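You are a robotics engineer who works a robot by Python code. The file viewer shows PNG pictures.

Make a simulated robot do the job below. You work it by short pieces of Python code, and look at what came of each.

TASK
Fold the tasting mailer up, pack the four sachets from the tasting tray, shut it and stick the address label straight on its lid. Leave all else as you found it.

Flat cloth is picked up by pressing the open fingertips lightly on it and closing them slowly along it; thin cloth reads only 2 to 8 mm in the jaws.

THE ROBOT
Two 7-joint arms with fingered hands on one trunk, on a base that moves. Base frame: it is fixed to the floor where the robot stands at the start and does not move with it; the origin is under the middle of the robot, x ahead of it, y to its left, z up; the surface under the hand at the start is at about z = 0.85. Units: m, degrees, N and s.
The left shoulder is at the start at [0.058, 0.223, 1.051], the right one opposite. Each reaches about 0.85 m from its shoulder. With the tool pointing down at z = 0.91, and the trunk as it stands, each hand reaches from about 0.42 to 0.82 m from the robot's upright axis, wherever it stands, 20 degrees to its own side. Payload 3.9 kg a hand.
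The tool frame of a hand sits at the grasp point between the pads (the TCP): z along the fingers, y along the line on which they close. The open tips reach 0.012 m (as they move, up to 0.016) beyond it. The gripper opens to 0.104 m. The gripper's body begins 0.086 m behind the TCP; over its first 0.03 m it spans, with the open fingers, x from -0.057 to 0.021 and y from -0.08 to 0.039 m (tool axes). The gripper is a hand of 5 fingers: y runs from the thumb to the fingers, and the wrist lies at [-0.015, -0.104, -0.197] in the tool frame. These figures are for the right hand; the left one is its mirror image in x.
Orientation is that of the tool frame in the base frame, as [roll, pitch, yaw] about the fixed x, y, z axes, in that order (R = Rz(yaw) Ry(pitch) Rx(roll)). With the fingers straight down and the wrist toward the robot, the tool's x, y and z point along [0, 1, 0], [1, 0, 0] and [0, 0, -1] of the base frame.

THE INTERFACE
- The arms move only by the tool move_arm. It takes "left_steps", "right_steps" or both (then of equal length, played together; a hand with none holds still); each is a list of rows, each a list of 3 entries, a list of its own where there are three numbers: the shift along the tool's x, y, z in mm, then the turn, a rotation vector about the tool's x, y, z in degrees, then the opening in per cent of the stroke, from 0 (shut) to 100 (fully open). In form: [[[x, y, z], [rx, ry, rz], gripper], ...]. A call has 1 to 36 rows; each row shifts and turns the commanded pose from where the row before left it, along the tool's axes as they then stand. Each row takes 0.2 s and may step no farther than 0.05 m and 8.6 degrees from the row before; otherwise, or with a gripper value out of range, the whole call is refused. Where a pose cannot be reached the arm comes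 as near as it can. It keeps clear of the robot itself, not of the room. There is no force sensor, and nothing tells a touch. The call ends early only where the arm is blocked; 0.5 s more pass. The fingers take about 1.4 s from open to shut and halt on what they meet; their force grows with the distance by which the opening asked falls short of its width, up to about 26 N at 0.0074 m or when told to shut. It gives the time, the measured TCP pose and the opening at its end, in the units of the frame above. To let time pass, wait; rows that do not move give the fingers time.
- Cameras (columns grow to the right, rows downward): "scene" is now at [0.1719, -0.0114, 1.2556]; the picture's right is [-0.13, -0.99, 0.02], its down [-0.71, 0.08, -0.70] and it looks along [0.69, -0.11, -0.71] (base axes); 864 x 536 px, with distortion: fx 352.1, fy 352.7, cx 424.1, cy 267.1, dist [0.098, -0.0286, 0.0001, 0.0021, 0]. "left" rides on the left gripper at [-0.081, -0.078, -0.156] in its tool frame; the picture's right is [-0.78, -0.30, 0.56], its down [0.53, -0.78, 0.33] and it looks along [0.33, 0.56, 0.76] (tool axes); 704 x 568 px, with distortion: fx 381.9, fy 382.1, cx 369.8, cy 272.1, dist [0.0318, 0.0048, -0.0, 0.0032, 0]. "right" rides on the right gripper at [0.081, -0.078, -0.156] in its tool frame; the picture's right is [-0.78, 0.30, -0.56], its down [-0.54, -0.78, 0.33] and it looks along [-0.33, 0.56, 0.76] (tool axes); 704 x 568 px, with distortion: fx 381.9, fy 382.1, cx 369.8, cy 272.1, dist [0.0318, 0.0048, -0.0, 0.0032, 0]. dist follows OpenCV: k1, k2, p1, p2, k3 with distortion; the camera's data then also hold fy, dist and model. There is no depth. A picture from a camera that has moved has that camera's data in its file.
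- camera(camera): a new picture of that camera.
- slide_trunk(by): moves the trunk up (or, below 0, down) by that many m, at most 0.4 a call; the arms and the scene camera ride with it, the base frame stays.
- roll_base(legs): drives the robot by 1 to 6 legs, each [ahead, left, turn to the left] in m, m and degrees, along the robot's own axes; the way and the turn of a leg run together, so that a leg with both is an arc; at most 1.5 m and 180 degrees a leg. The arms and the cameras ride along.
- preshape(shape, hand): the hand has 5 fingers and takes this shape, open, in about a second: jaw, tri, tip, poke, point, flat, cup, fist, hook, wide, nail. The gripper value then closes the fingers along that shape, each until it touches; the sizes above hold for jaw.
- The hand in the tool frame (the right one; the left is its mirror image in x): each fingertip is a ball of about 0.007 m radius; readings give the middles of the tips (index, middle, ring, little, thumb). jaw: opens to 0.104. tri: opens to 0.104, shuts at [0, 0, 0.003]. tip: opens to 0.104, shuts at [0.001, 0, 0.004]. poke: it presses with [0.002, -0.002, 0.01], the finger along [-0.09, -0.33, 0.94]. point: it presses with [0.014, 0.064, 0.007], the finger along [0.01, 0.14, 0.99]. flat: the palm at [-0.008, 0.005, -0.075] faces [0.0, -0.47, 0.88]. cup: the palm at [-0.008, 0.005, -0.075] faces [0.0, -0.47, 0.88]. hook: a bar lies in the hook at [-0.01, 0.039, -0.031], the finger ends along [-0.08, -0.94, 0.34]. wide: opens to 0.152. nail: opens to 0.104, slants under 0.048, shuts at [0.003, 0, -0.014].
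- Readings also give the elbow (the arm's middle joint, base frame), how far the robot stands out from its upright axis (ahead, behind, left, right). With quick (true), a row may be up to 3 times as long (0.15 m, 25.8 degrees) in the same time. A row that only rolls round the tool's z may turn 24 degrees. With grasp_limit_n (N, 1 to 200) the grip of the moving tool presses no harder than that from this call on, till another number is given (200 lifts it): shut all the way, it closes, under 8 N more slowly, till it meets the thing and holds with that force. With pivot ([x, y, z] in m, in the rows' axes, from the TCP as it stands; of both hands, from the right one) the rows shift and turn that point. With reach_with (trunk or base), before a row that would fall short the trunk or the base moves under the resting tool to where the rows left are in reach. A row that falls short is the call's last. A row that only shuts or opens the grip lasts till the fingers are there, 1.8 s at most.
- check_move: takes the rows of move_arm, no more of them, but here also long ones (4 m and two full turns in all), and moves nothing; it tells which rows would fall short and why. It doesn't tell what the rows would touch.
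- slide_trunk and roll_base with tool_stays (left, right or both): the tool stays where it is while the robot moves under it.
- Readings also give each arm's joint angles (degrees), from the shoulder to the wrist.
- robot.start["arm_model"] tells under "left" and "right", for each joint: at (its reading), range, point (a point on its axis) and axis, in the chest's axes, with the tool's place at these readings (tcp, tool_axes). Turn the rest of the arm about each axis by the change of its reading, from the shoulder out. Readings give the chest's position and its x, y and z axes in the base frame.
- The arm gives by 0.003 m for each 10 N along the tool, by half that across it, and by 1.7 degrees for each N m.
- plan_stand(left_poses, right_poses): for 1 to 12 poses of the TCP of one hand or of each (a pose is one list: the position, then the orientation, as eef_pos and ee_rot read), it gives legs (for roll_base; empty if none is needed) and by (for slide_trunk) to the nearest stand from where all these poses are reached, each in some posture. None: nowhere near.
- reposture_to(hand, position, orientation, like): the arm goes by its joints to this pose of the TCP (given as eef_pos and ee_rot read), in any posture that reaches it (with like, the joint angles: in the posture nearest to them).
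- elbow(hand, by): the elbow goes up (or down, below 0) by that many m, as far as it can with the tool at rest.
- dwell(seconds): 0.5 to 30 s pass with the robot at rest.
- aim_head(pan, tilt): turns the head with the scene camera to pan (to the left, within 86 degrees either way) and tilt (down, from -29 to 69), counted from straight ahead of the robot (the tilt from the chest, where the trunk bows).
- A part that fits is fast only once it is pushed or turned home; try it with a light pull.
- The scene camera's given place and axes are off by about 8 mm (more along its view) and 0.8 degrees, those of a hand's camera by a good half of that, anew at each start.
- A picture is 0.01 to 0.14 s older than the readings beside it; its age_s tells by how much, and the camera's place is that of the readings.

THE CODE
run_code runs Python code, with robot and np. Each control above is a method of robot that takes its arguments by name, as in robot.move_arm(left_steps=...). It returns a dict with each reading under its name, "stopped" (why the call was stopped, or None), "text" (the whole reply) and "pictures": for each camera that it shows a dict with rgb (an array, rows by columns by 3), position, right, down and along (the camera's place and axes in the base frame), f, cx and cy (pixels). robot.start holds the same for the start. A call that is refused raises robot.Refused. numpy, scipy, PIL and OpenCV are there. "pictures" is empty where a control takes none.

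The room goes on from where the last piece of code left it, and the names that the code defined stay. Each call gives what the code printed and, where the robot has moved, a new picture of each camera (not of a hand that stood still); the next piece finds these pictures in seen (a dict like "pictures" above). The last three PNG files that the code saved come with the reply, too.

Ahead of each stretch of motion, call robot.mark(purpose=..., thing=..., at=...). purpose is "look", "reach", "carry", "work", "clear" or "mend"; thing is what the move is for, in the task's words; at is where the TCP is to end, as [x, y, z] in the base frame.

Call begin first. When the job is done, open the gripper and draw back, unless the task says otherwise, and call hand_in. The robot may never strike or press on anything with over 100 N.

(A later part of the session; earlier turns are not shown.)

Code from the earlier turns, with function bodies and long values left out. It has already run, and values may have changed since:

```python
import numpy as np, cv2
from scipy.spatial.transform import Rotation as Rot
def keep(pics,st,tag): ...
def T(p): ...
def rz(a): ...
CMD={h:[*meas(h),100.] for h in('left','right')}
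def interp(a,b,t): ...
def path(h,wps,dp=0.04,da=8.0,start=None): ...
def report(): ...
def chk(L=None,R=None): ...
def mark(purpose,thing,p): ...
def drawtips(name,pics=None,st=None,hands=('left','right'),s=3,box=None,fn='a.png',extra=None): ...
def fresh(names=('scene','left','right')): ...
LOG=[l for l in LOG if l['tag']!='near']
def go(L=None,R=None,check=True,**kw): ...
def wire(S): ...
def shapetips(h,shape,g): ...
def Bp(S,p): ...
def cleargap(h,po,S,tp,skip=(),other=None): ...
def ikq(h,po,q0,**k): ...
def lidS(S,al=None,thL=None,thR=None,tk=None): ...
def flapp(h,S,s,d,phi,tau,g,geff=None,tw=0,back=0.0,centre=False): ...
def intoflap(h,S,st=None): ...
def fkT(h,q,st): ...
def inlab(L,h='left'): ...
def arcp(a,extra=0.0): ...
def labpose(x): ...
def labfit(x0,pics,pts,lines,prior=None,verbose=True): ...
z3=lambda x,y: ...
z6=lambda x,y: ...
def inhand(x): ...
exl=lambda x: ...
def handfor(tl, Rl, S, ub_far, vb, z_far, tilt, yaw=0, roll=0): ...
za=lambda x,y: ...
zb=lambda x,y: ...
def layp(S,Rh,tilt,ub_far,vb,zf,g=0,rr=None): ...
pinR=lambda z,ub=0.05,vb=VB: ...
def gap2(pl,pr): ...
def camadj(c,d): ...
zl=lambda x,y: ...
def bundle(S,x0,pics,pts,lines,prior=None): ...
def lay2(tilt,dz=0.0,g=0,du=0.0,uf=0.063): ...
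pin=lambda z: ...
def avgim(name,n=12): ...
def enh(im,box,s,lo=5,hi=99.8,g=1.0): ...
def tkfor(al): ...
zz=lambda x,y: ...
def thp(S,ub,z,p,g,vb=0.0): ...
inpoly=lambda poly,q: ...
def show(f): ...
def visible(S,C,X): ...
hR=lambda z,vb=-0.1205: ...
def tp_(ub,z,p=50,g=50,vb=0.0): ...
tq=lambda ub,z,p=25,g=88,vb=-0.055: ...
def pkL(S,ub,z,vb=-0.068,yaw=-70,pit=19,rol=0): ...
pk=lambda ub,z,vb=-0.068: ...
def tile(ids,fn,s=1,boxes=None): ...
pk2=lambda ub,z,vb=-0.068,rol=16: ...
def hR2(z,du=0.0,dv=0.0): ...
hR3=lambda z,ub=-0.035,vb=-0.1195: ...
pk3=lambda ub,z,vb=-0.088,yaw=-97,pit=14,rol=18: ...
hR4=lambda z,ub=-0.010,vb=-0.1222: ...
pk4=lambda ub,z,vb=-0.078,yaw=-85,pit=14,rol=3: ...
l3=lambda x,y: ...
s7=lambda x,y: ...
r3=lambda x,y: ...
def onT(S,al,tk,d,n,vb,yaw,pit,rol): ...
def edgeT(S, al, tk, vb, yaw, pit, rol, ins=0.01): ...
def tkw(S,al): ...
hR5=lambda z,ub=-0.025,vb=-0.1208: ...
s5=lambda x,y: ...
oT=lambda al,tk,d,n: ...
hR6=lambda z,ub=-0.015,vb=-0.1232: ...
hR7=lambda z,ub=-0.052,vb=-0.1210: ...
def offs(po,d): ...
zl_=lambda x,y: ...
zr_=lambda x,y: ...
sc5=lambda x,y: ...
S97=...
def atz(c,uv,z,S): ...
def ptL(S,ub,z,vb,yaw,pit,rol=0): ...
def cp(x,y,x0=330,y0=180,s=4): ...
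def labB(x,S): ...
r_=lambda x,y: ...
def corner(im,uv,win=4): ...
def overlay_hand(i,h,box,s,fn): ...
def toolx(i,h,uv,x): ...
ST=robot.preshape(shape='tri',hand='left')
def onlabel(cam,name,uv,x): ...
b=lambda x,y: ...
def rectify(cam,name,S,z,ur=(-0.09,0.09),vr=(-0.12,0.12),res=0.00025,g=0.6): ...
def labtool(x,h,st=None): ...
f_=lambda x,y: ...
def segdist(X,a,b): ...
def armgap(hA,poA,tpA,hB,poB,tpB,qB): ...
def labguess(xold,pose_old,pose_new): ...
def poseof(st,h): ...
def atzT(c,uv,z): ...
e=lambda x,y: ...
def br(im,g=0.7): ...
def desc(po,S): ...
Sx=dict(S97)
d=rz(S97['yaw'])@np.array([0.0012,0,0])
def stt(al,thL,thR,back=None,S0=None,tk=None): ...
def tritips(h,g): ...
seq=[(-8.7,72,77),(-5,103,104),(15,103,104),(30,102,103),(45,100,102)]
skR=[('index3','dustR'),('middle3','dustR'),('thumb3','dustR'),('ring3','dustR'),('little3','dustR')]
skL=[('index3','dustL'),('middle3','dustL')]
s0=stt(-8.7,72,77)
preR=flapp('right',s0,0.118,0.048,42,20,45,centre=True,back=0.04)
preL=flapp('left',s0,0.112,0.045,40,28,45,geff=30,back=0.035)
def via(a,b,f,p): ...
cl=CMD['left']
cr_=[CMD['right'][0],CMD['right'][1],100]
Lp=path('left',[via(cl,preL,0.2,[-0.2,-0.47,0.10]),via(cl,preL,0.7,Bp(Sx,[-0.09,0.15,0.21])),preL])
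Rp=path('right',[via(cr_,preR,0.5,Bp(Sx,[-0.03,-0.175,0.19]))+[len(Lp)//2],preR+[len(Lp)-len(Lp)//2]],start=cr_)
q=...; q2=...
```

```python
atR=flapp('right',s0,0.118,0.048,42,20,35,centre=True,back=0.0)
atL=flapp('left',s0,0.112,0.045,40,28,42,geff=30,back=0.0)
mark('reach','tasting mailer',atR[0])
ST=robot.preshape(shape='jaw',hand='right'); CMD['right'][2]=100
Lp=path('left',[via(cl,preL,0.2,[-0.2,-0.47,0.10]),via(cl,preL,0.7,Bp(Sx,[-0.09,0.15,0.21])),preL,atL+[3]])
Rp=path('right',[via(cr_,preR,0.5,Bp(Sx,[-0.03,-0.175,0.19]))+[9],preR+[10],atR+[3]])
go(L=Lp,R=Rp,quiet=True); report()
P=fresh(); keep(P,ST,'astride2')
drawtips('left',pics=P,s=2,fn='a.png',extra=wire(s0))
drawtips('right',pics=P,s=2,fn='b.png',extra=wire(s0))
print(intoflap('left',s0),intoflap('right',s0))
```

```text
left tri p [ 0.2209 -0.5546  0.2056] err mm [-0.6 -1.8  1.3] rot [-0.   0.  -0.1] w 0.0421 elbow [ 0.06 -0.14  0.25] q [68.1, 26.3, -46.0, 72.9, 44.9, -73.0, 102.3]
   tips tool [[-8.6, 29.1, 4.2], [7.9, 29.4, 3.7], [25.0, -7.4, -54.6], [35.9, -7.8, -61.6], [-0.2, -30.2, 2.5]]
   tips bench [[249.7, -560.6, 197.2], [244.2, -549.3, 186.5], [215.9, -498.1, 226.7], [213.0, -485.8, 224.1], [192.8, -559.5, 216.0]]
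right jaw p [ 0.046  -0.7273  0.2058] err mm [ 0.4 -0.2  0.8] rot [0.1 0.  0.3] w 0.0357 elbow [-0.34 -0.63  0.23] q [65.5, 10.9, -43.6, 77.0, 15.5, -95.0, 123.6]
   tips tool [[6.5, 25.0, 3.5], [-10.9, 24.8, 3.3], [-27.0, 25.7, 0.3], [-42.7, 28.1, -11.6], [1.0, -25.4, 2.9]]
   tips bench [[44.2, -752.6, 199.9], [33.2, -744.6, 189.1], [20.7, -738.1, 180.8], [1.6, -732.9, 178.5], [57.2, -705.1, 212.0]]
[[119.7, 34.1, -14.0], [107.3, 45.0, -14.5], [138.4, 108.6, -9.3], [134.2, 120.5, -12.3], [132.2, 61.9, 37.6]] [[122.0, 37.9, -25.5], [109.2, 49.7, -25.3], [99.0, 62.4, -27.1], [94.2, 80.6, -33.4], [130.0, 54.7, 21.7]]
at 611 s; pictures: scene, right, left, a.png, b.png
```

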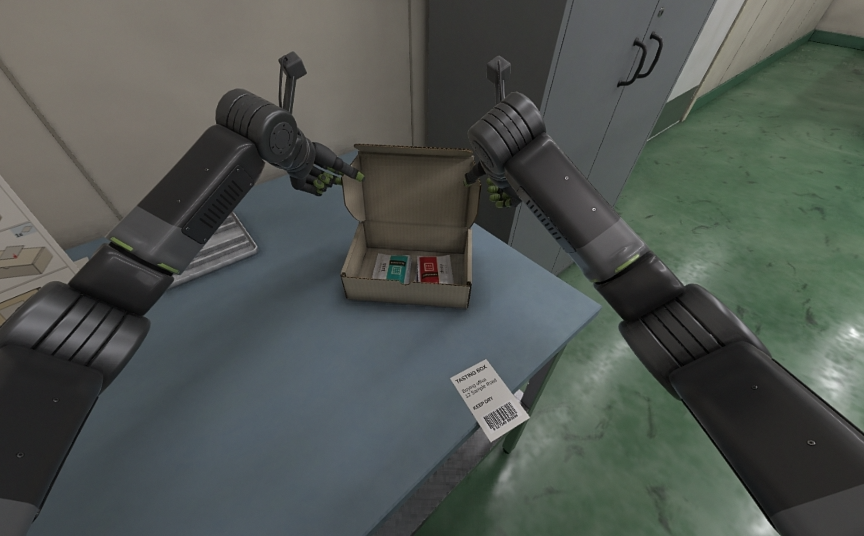

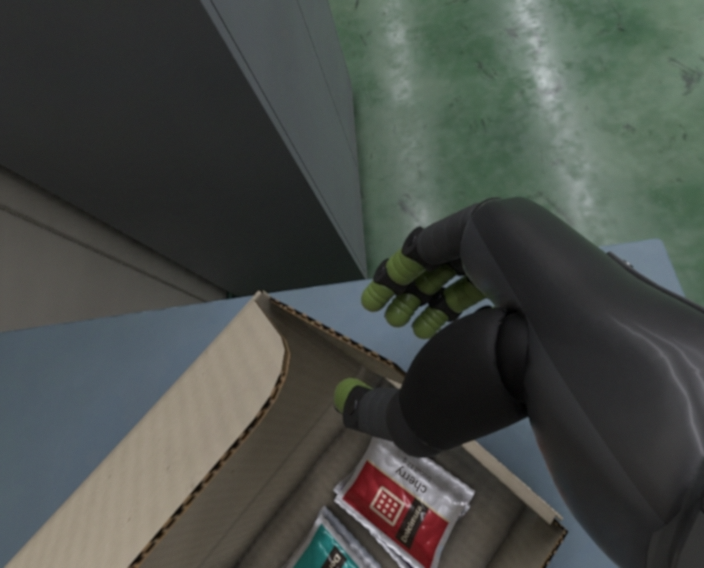

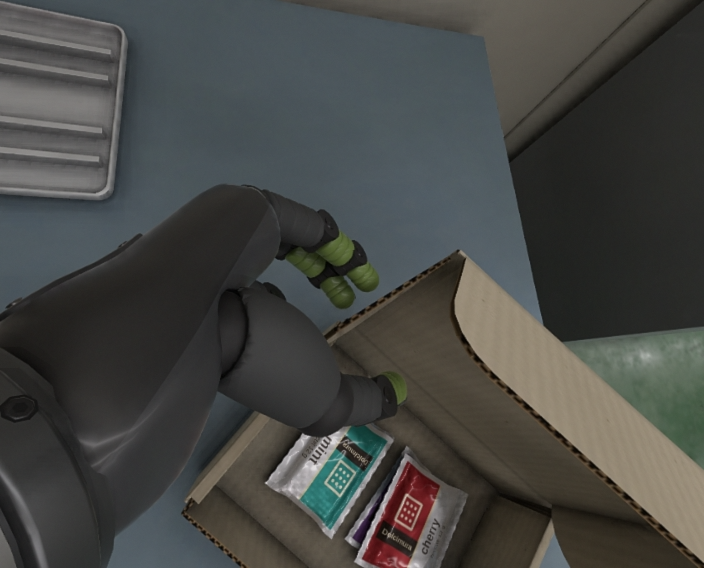

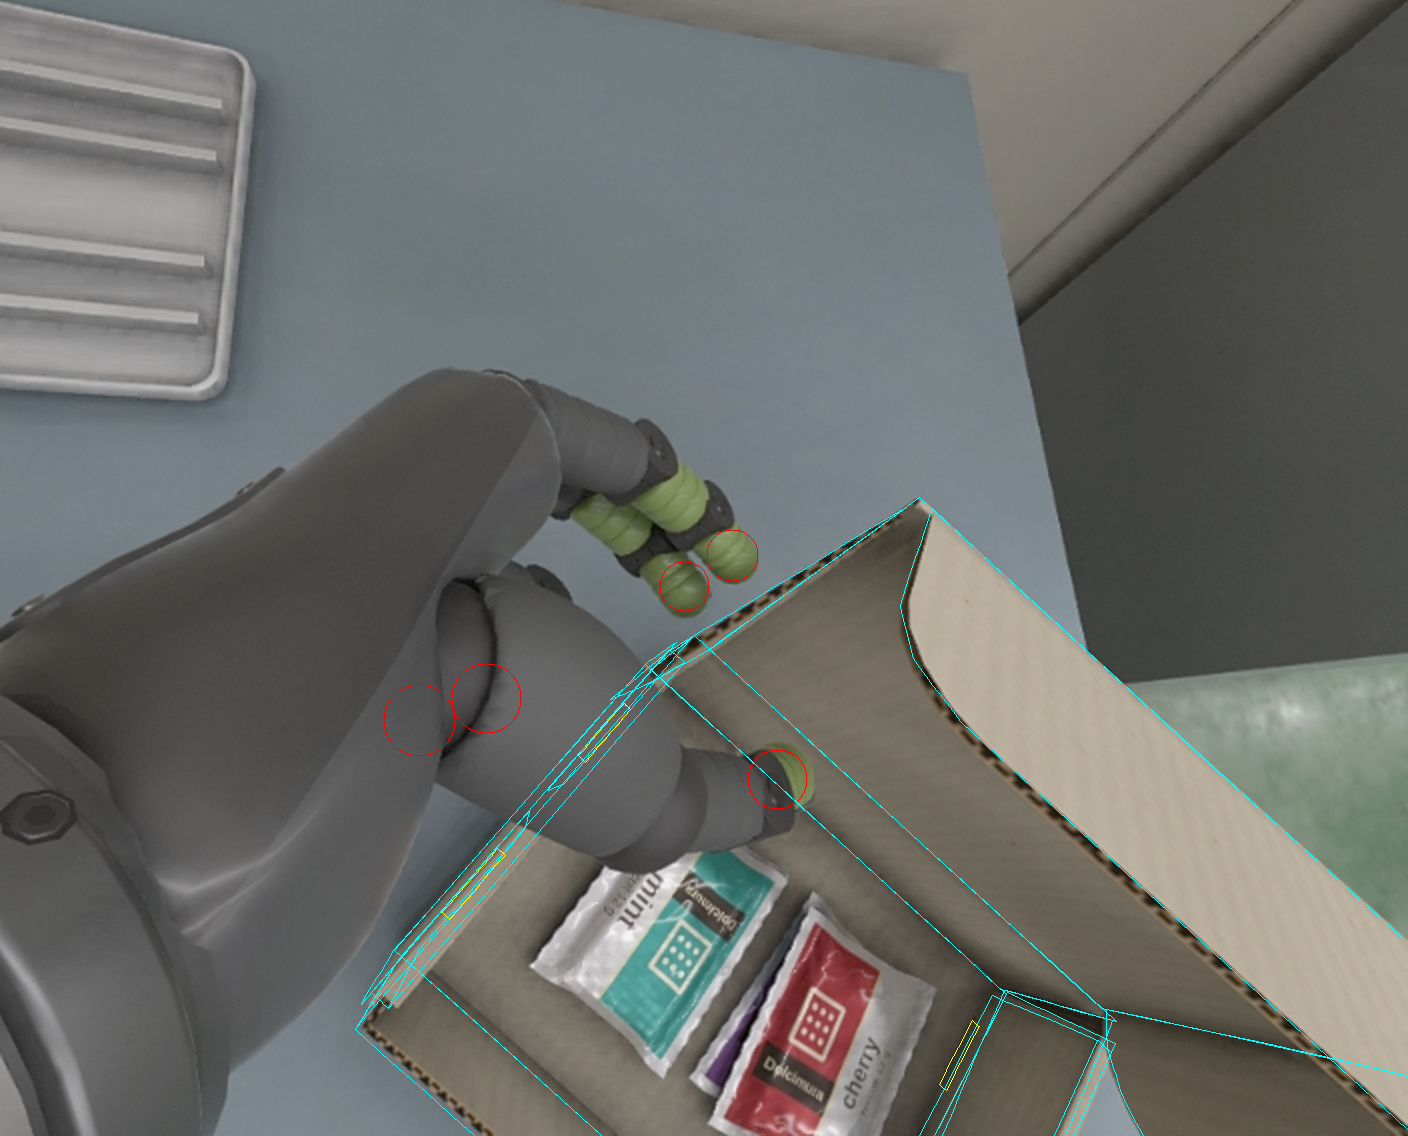

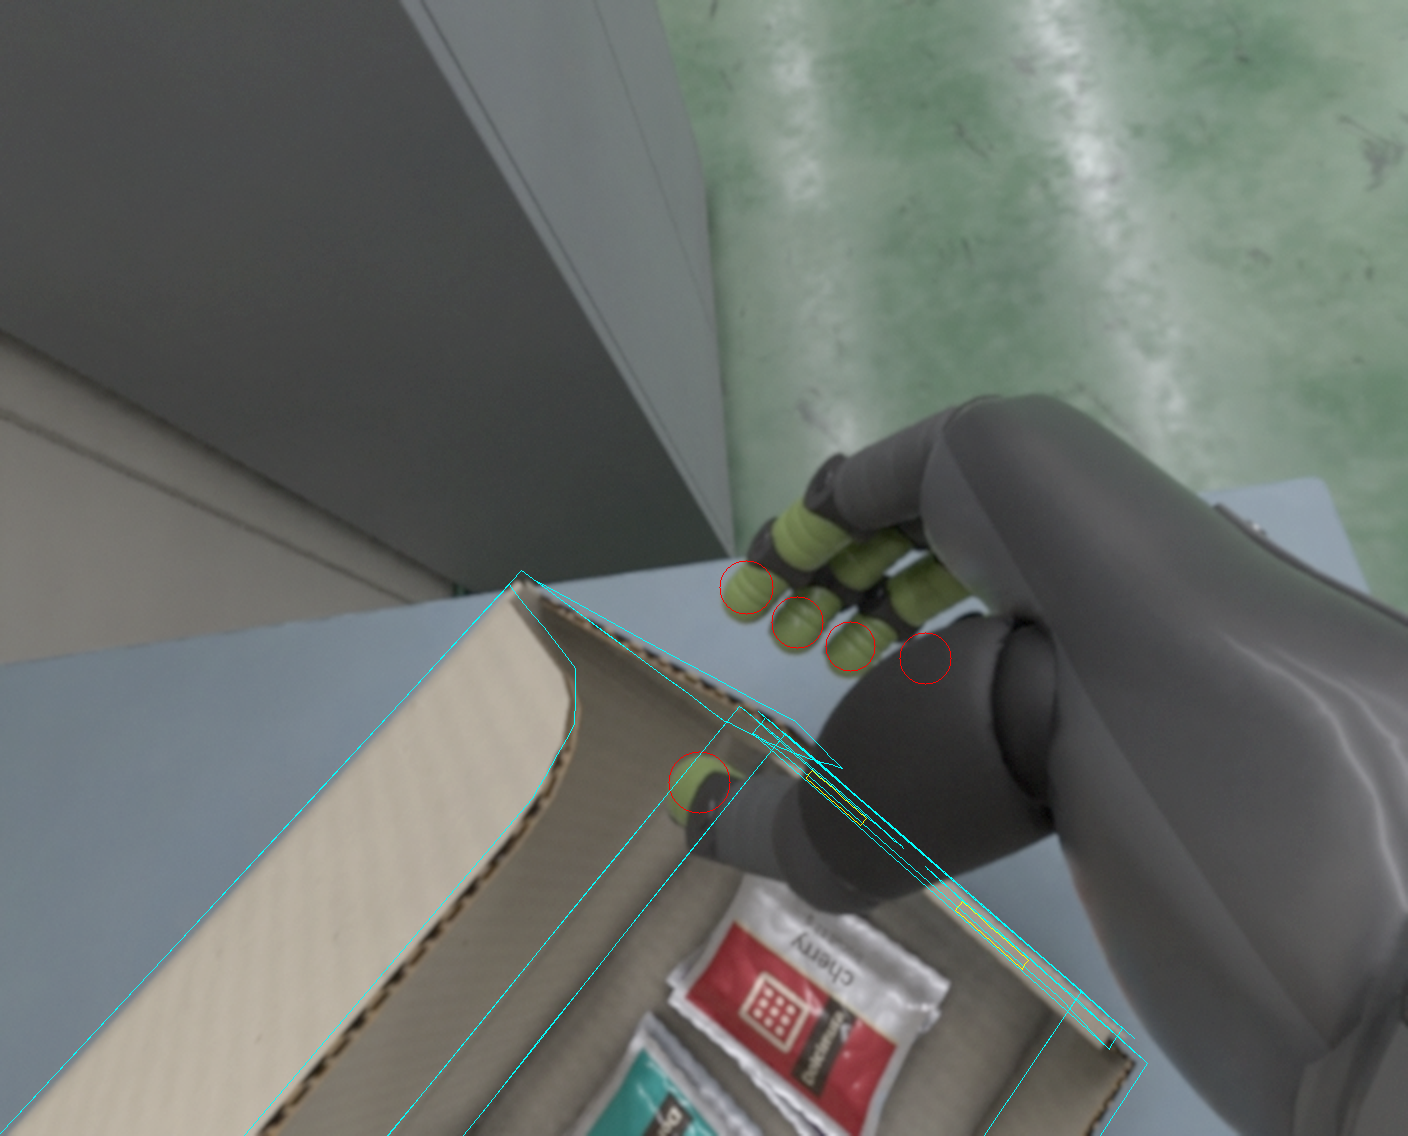

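```python
sR,dR=0.114,0.046
keyf=[(-8.7,72,77,42,20,40,28),(-5,86,88,42,20,42,40),(1,98,99,44,20,47,48),(10,103,104,48,21,56,52),(20,103,104,53,22,66,54),(30,102,103,58,22,75,55),(38,101,102,61,22,82,55),(45,100,101,64,22,88,55)]
def kf(x):
    K=np.array(keyf,float); return [np.interp(x,np.arange(len(K)),K[:,i]) for i in range(K.shape[1])]
def poses(x,S0=None):
    al,a,b_,pr,tr,pl,tl_=kf(x); s=stt(al,a,b_,S0=S0)
    return s,flapp('left',s,0.110,0.045,pl,tl_,30),flapp('right',s,sR,dR,pr,tr,0)
xs=np.arange(0,7.01,0.5); LL_=[];RR_=[]
q=np.array(ST['left_joint angles'],float); q2=np.array(ST['right_joint angles'],float)
for x in xs:
    s,a,b_=poses(x); LL_.append(a); RR_.append(b_)
    k=ikq('left',a,q); q=k[0]; k2=ikq('right',b_,q2); q2=k2[0]
    print(x,round(k[2][2],2),cleargap('left',a,s,tritips('left',30),skip=skL),'|',np.round(q2).astype(int).tolist(),round(k2[4]),cleargap('right',b_,s,'jaw',skip=skR+[('thumb2','dustR'),('index2','dustR'),('middle2','dustR'),('ring2','dustR')]),armgap('left',a,tritips('left',30),'right',b_,'jaw',q2)[0][0])
Lp=path('left',LL_,da=8.4); Rp=path('right',RR_,da=8.4); print(len(Lp),len(Rp))
chk(L=Lp,R=Rp)
```

```text
0.0 0.26 (15, 'middle2|dustL') | [68, 13, -49, 76, 19, -93, 127] 22 (25, 'thumb1|dustR') 197
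0.5 0.26 (15, 'thumb2|dustL') | [65, 9, -45, 77, 10, -97, 129] 18 (25, 'thumb1|dustR') 171
1.0 0.25 (14, 'thumb2|dustL') | [61, 3, -41, 77, -1, -100, 130] 15 (25, 'thumb1|dustR') 146
1.5 0.23 (14, 'thumb3|dustL') | [57, -3, -36, 76, -14, -102, 130] 13 (26, 'thumb1|dustR') 118
2.0 0.2 (14, 'thumb3|dustL') | [55, -8, -32, 75, -24, -103, 132] 12 (26, 'thumb1|dustR') 92
2.5 0.18 (14, 'thumb3|dustL') | [52, -9, -32, 77, -29, -103, 134] 12 (24, 'thumb1|tuck') 86
3.0 0.17 (14, 'thumb3|dustL') | [49, -11, -32, 79, -33, -102, 137] 12 (21, 'thumb1|tuck') 83
3.5 0.16 (15, 'thumb3|dustL') | [45, -10, -32, 84, -35, -100, 137] 13 (19, 'thumb1|tuck') 95
4.0 0.15 (14, 'thumb2|tuck') | [41, -10, -33, 87, -37, -98, 138] 13 (16, 'thumb1|tuck') 107
4.5 0.14 (11, 'thumb2|tuck') | [38, -9, -33, 90, -39, -95, 140] 14 (14, 'thumb1|tuck') 118
5.0 0.13 (8, 'thumb2|tuck') | [34, -8, -34, 92, -42, -92, 141] 15 (11, 'thumb1|tuck') 129
5.5 0.13 (6, 'thumb2|tuck') | [31, -8, -35, 94, -44, -89, 143] 15 (10, 'thumb1|tuck') 136
6.0 0.12 (4, 'thumb2|tuck') | [29, -7, -35, 95, -46, -86, 145] 16 (9, 'thumb1|tuck') 144
6.5 0.12 (3, 'thumb2|tuck') | [26, -7, -35, 95, -48, -83, 146] 16 (7, 'thumb1|tuck') 151
7.0 0.11 (2, 'thumb2|tuck') | [24, -6, -36, 95, -50, -80, 148] 17 (5, 'little3|stripR') 157
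15 15
every row is in reach
left fingertips at the last pose, as now bent (base frame): [[0.53, -0.533, 0.975], [0.522, -0.523, 0.962], [0.521, -0.458, 0.99], [0.519, -0.446, 0.985], [0.483, -0.512, 1.006]]
right fingertips at the last pose, as now bent (base frame): [[0.297, -0.622, 0.977], [0.297, -0.615, 0.961], [0.295, -0.608, 0.947], [0.286, -0.595, 0.934], [0.336, -0.59, 0.984]]
at 611 s; pictures: scene
```

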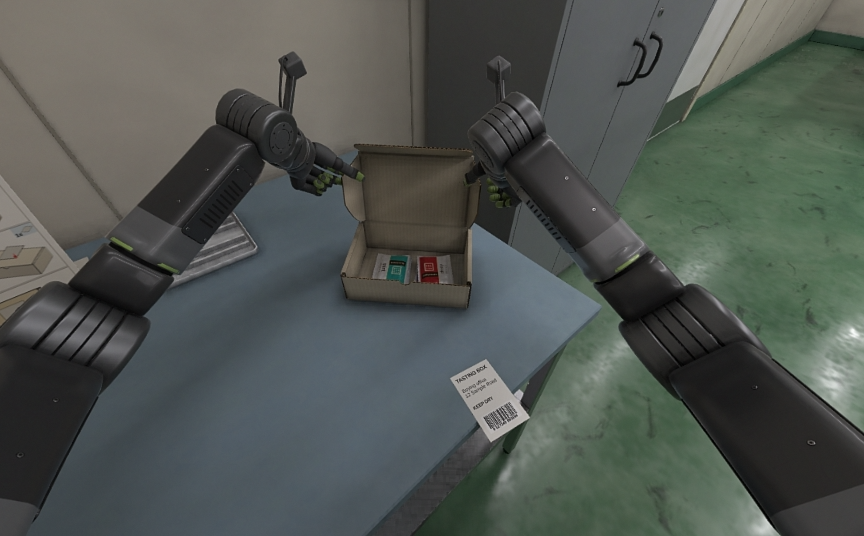

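```python
keyf=[(-8.7,72,77,42,20,40,28),(-5,86,88,42,20,42,40),(1,98,99,44,20,47,48),(10,103,104,48,21,55,52),(20,103,104,53,22,64,54),(30,102,103,58,22,72,55),(38,101,102,61,22,78,55),(45,100,101,64,22,83,55)]
def poses(x,S0=None):
    al,a,b_,pr,tr,pl,tl_=kf(x); s=stt(al,a,b_,S0=S0)
    return s,flapp('left',s,0.110,0.045,pl,tl_,26),flapp('right',s,sR,dR,pr,tr,0)
s,a0,b0=poses(0)
mark('work','tasting mailer',poses(3)[2][0])
Lp=[[CMD['left'][0],CMD['left'][1],34],a0,a0]; Rp=[[b0[0],b0[1],22],[b0[0],b0[1],0],[b0[0],b0[1],0]]
Lp[0]=interp(CMD['left'],a0,0.5)
go(L=Lp,R=Rp,quiet=True,grasp_limit_n=15)
print(ST['right_gripper_width'],intoflap('right',s0),intoflap('left',s0))
if ST['right_gripper_width']<0.004:
    xs=np.arange(0.5,3.01,0.5)
    Lp=path('left',[poses(x)[1] for x in xs],da=8.4); Rp=path('right',[poses(x)[2] for x in xs],da=8.4); print(len(Lp),len(Rp))
    go(L=Lp,R=Rp,quiet=True)
report()
s=poses(3)[0]
P=fresh(); keep(P,ST,'flaps2 in')
drawtips('left',pics=P,s=2,fn='a.png',extra=wire(s))
drawtips('right',pics=P,s=2,fn='b.png',extra=wire(s))
drawtips('scene',pics=P,s=5,box=(310,120,570,330),fn='c.png',extra=wire(s))
```

```text
0.008 [[119.9, 38.9, -13.4], [106.8, 50.1, -13.2], [98.0, 64.1, -16.0], [92.7, 82.0, -21.7], [120.9, 50.0, 9.1]] [[120.5, 39.5, -7.2], [107.1, 49.8, -8.0], [137.3, 110.4, -13.7], [132.8, 122.5, -15.6], [125.7, 56.2, 20.4]]
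left tri p [ 0.2227 -0.5531  0.2026] err mm [-0.4 -0.7  1. ] rot [-0.   0.  -0.1] w 0.027 elbow [ 0.06 -0.14  0.25] q [67.7, 26.4, -45.9, 72.8, 45.0, -72.6, 102.0]
   tips tool [[-8.1, 17.9, 2.9], [8.8, 19.0, 3.2], [24.6, -6.9, -57.6], [35.9, -8.2, -64.1], [-1.3, -14.1, 1.6]]
   tips bench [[241.4, -558.8, 199.1], [236.4, -547.8, 187.3], [218.9, -494.5, 225.7], [215.0, -482.4, 222.8], [210.0, -556.5, 208.0]]
right jaw p [ 0.0467 -0.7293  0.2005] err mm [-0.2 -1.5 -0.2] rot [-0.  -0.1  0.3] w 0.008 elbow [-0.34 -0.63  0.23] q [65.2, 10.9, -43.7, 76.7, 15.3, -94.4, 123.6]
   tips tool [[6.3, 10.7, 3.9], [-10.9, 10.8, 4.5], [-26.9, 11.9, -0.7], [-42.8, 14.0, -11.8], [-0.5, -13.4, 3.3]]
   tips bench [[49.8, -741.7, 198.5], [39.3, -734.1, 187.2], [25.2, -727.8, 180.4], [6.7, -722.2, 177.6], [53.2, -717.1, 201.8]]
at 612 s; pictures: scene, right, left, a.png, b.png, c.png
```

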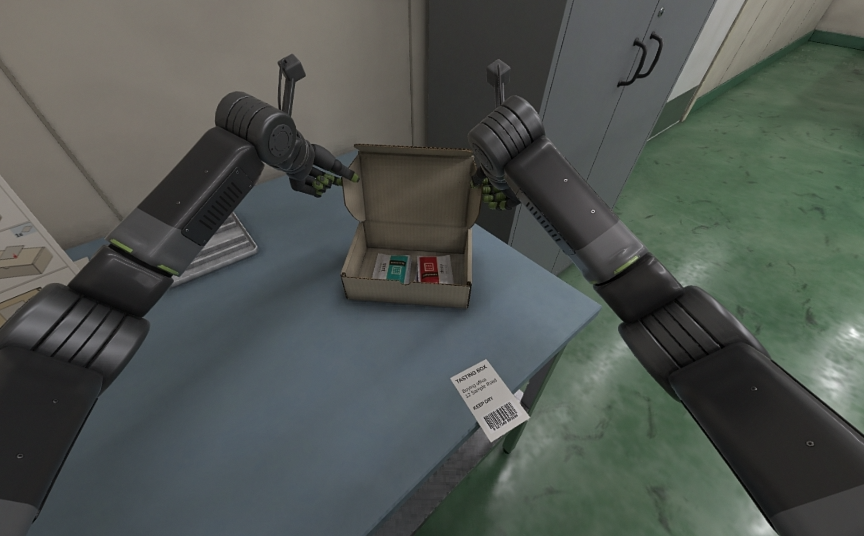

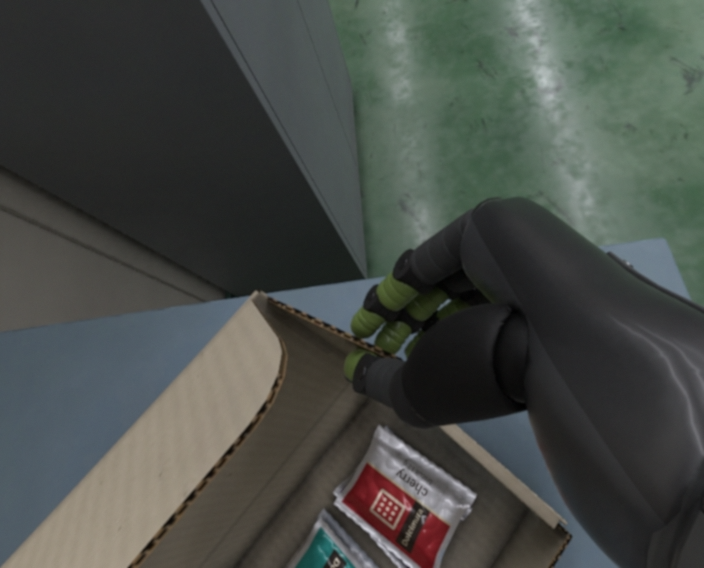

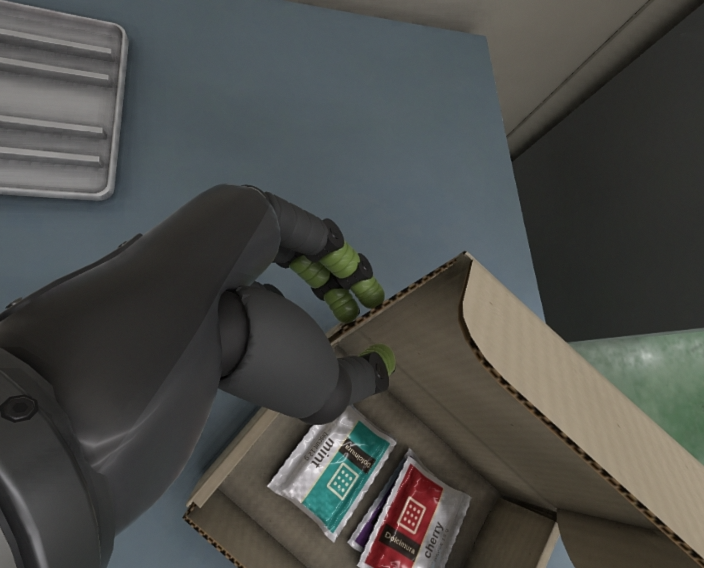

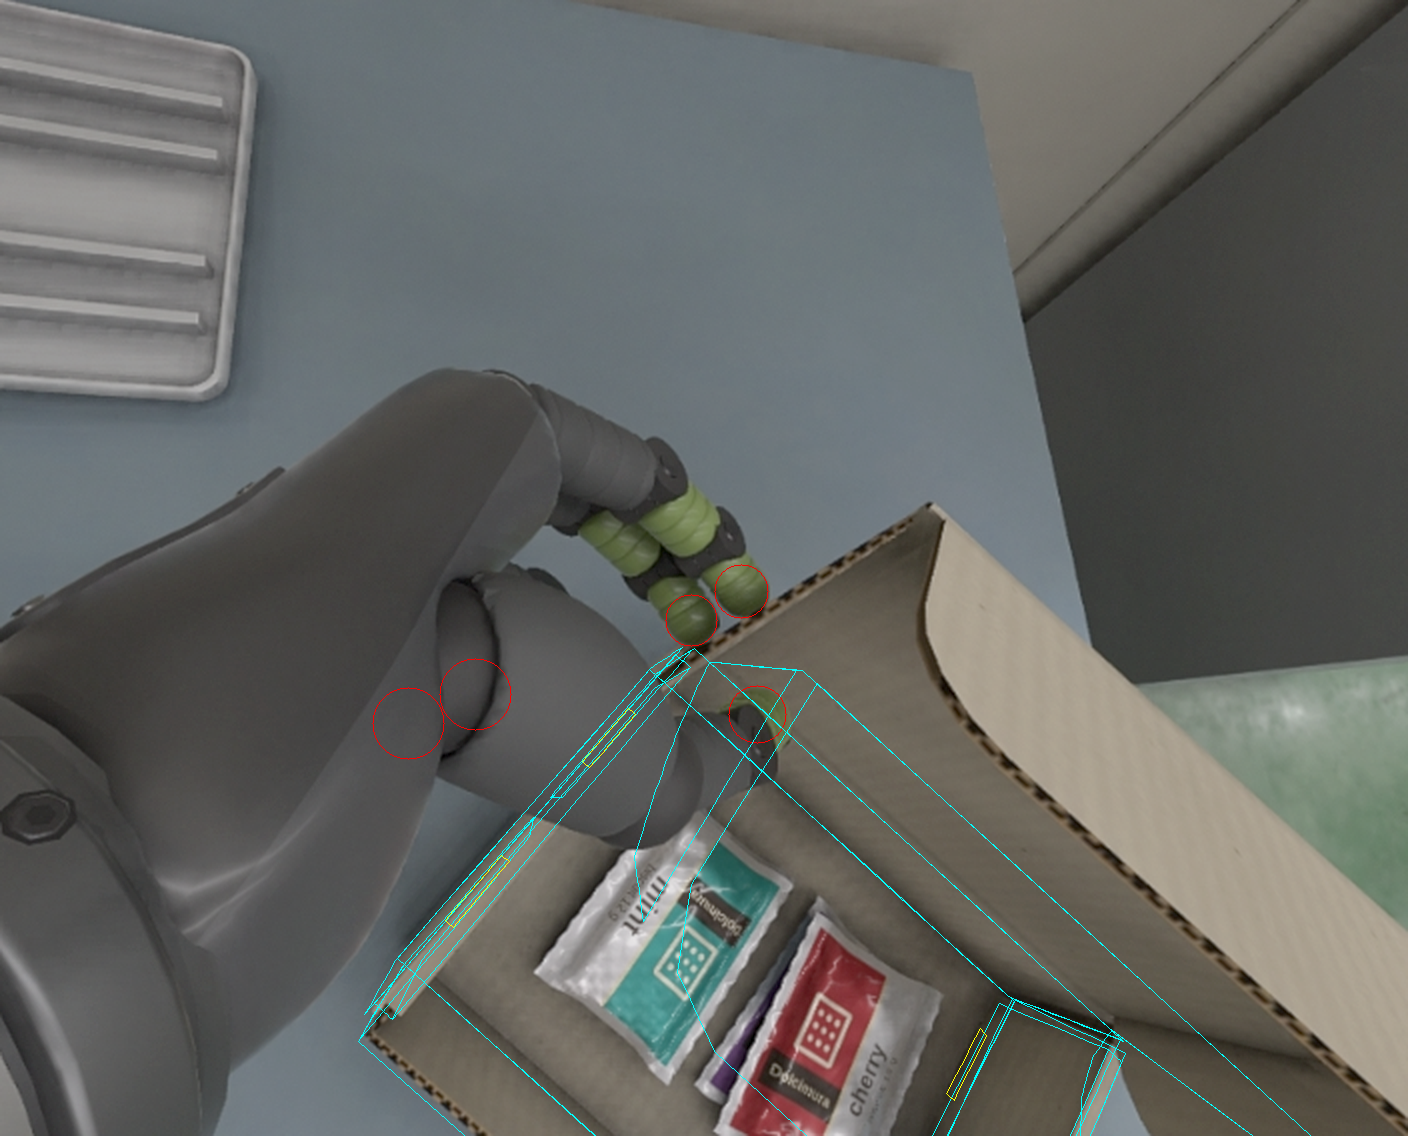

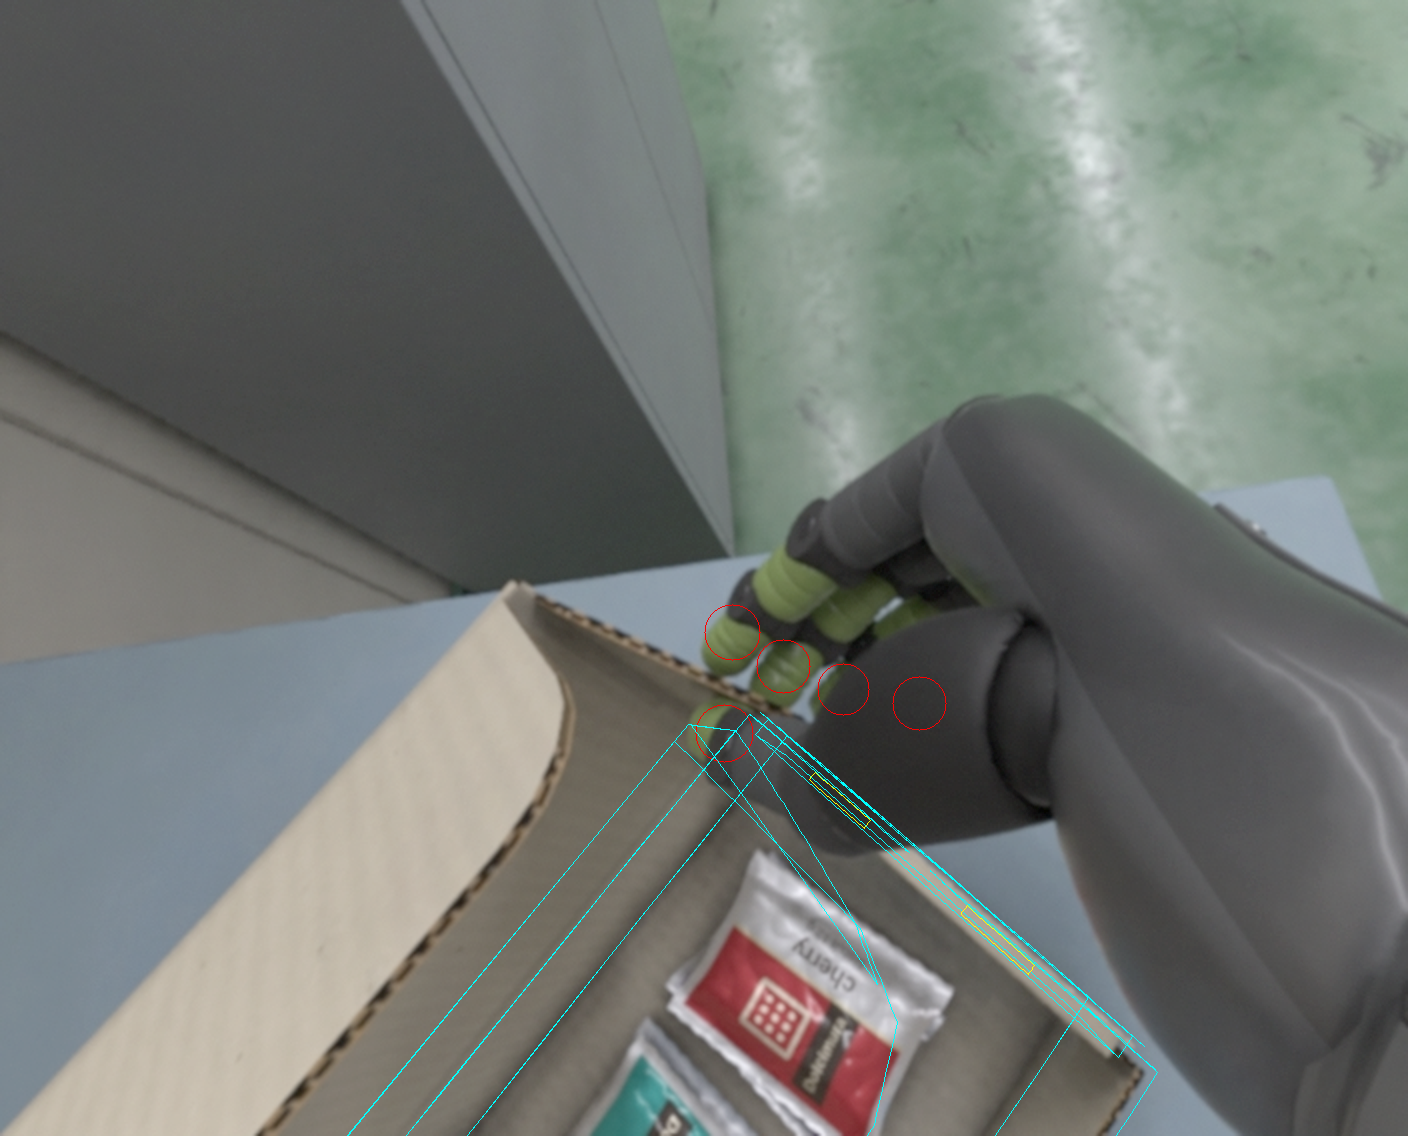

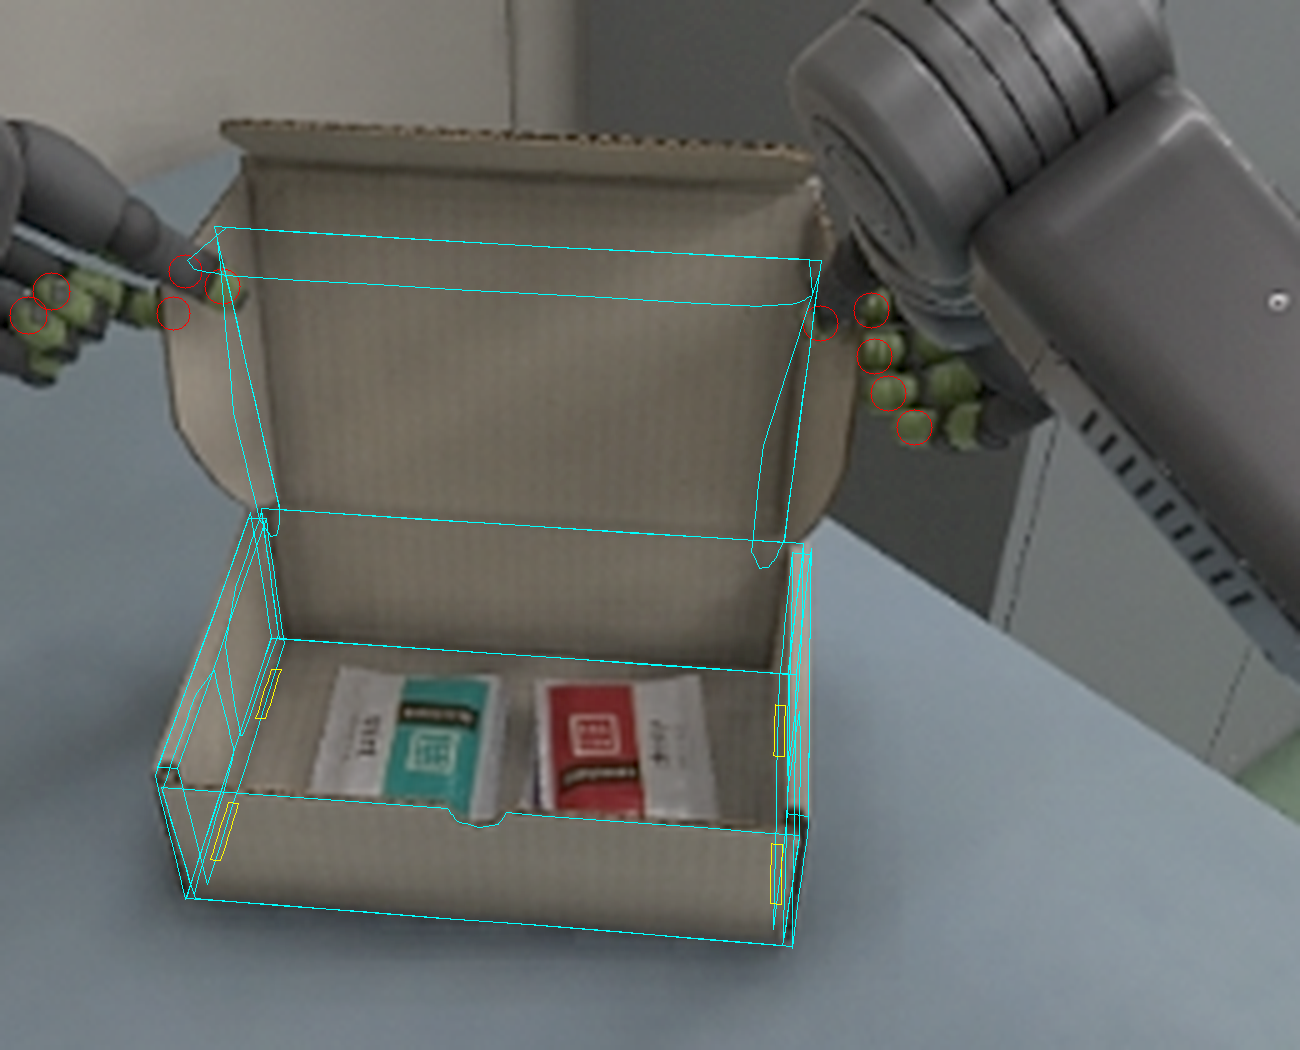

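```python
xs=np.arange(0.5,3.01,0.5)
Lp=[CMD['left'][:],CMD['left'][:]]+path('left',[poses(x)[1] for x in xs],da=8.4); Rp=[CMD['right'][:],CMD['right'][:]]+path('right',[poses(x)[2] for x in xs],da=8.4); print(len(Lp),len(Rp))
go(L=Lp,R=Rp,quiet=True,grasp_limit_n=15)
report()
s=poses(3)[0]; print(intoflap('right',s),intoflap('left',s))
P=fresh(); keep(P,ST,'flaps2 in')
drawtips('left',pics=P,s=2,fn='a.png',extra=wire(s))
drawtips('right',pics=P,s=2,fn='b.png',extra=wire(s))
drawtips('scene',pics=P,s=5,box=(310,120,570,330),fn='c.png',extra=wire(s))
```

```text
8 8
left tri p [ 0.1771 -0.5364  0.1911] err mm [ 0.1 -0.4  0.5] rot [-0.3  0.1 -0.2] w 0.0259 elbow [ 0.04 -0.1   0.2 ] q [55.3, 29.9, -40.9, 91.9, 37.5, -72.6, 131.1]
   tips tool [[-9.4, 20.9, 4.6], [8.8, 20.9, 3.4], [25.9, -7.3, -54.7], [36.6, -8.3, -61.6], [0.5, -21.0, 3.6]]
   tips bench [[198.9, -540.1, 183.6], [187.9, -532.2, 171.3], [160.0, -478.5, 199.6], [153.3, -468.5, 195.6], [159.9, -543.6, 201.5]]
right jaw p [ 0.0328 -0.6798  0.187 ] err mm [-0.3  0.5  1.5] rot [-0.3  0.1 -0.2] w 0.0004 elbow [-0.31 -0.58  0.2 ] q [60.4, 2.1, -52.6, 79.8, -7.5, -108.9, 153.9]
   tips tool [[6.3, 4.4, 3.4], [-11.8, 4.3, 3.9], [-27.2, 4.8, 1.6], [-43.0, 2.9, -12.2], [0.4, -8.8, 3.7]]
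   tips bench [[34.0, -687.9, 188.9], [29.3, -678.0, 174.4], [23.1, -668.9, 163.5], [10.4, -652.6, 159.3], [41.3, -675.5, 187.5]]
[[123.0, 41.1, -6.3], [110.5, 54.3, -6.0], [101.6, 67.0, -7.3], [101.1, 87.8, -10.5], [122.2, 48.4, 6.2]] [[116.6, 34.5, -9.2], [106.8, 49.9, -10.2], [144.8, 97.1, -38.3], [142.8, 108.8, -43.1], [138.5, 61.8, 15.9]]
at 615 s; pictures: scene, right, left, a.png, b.png, c.png
```

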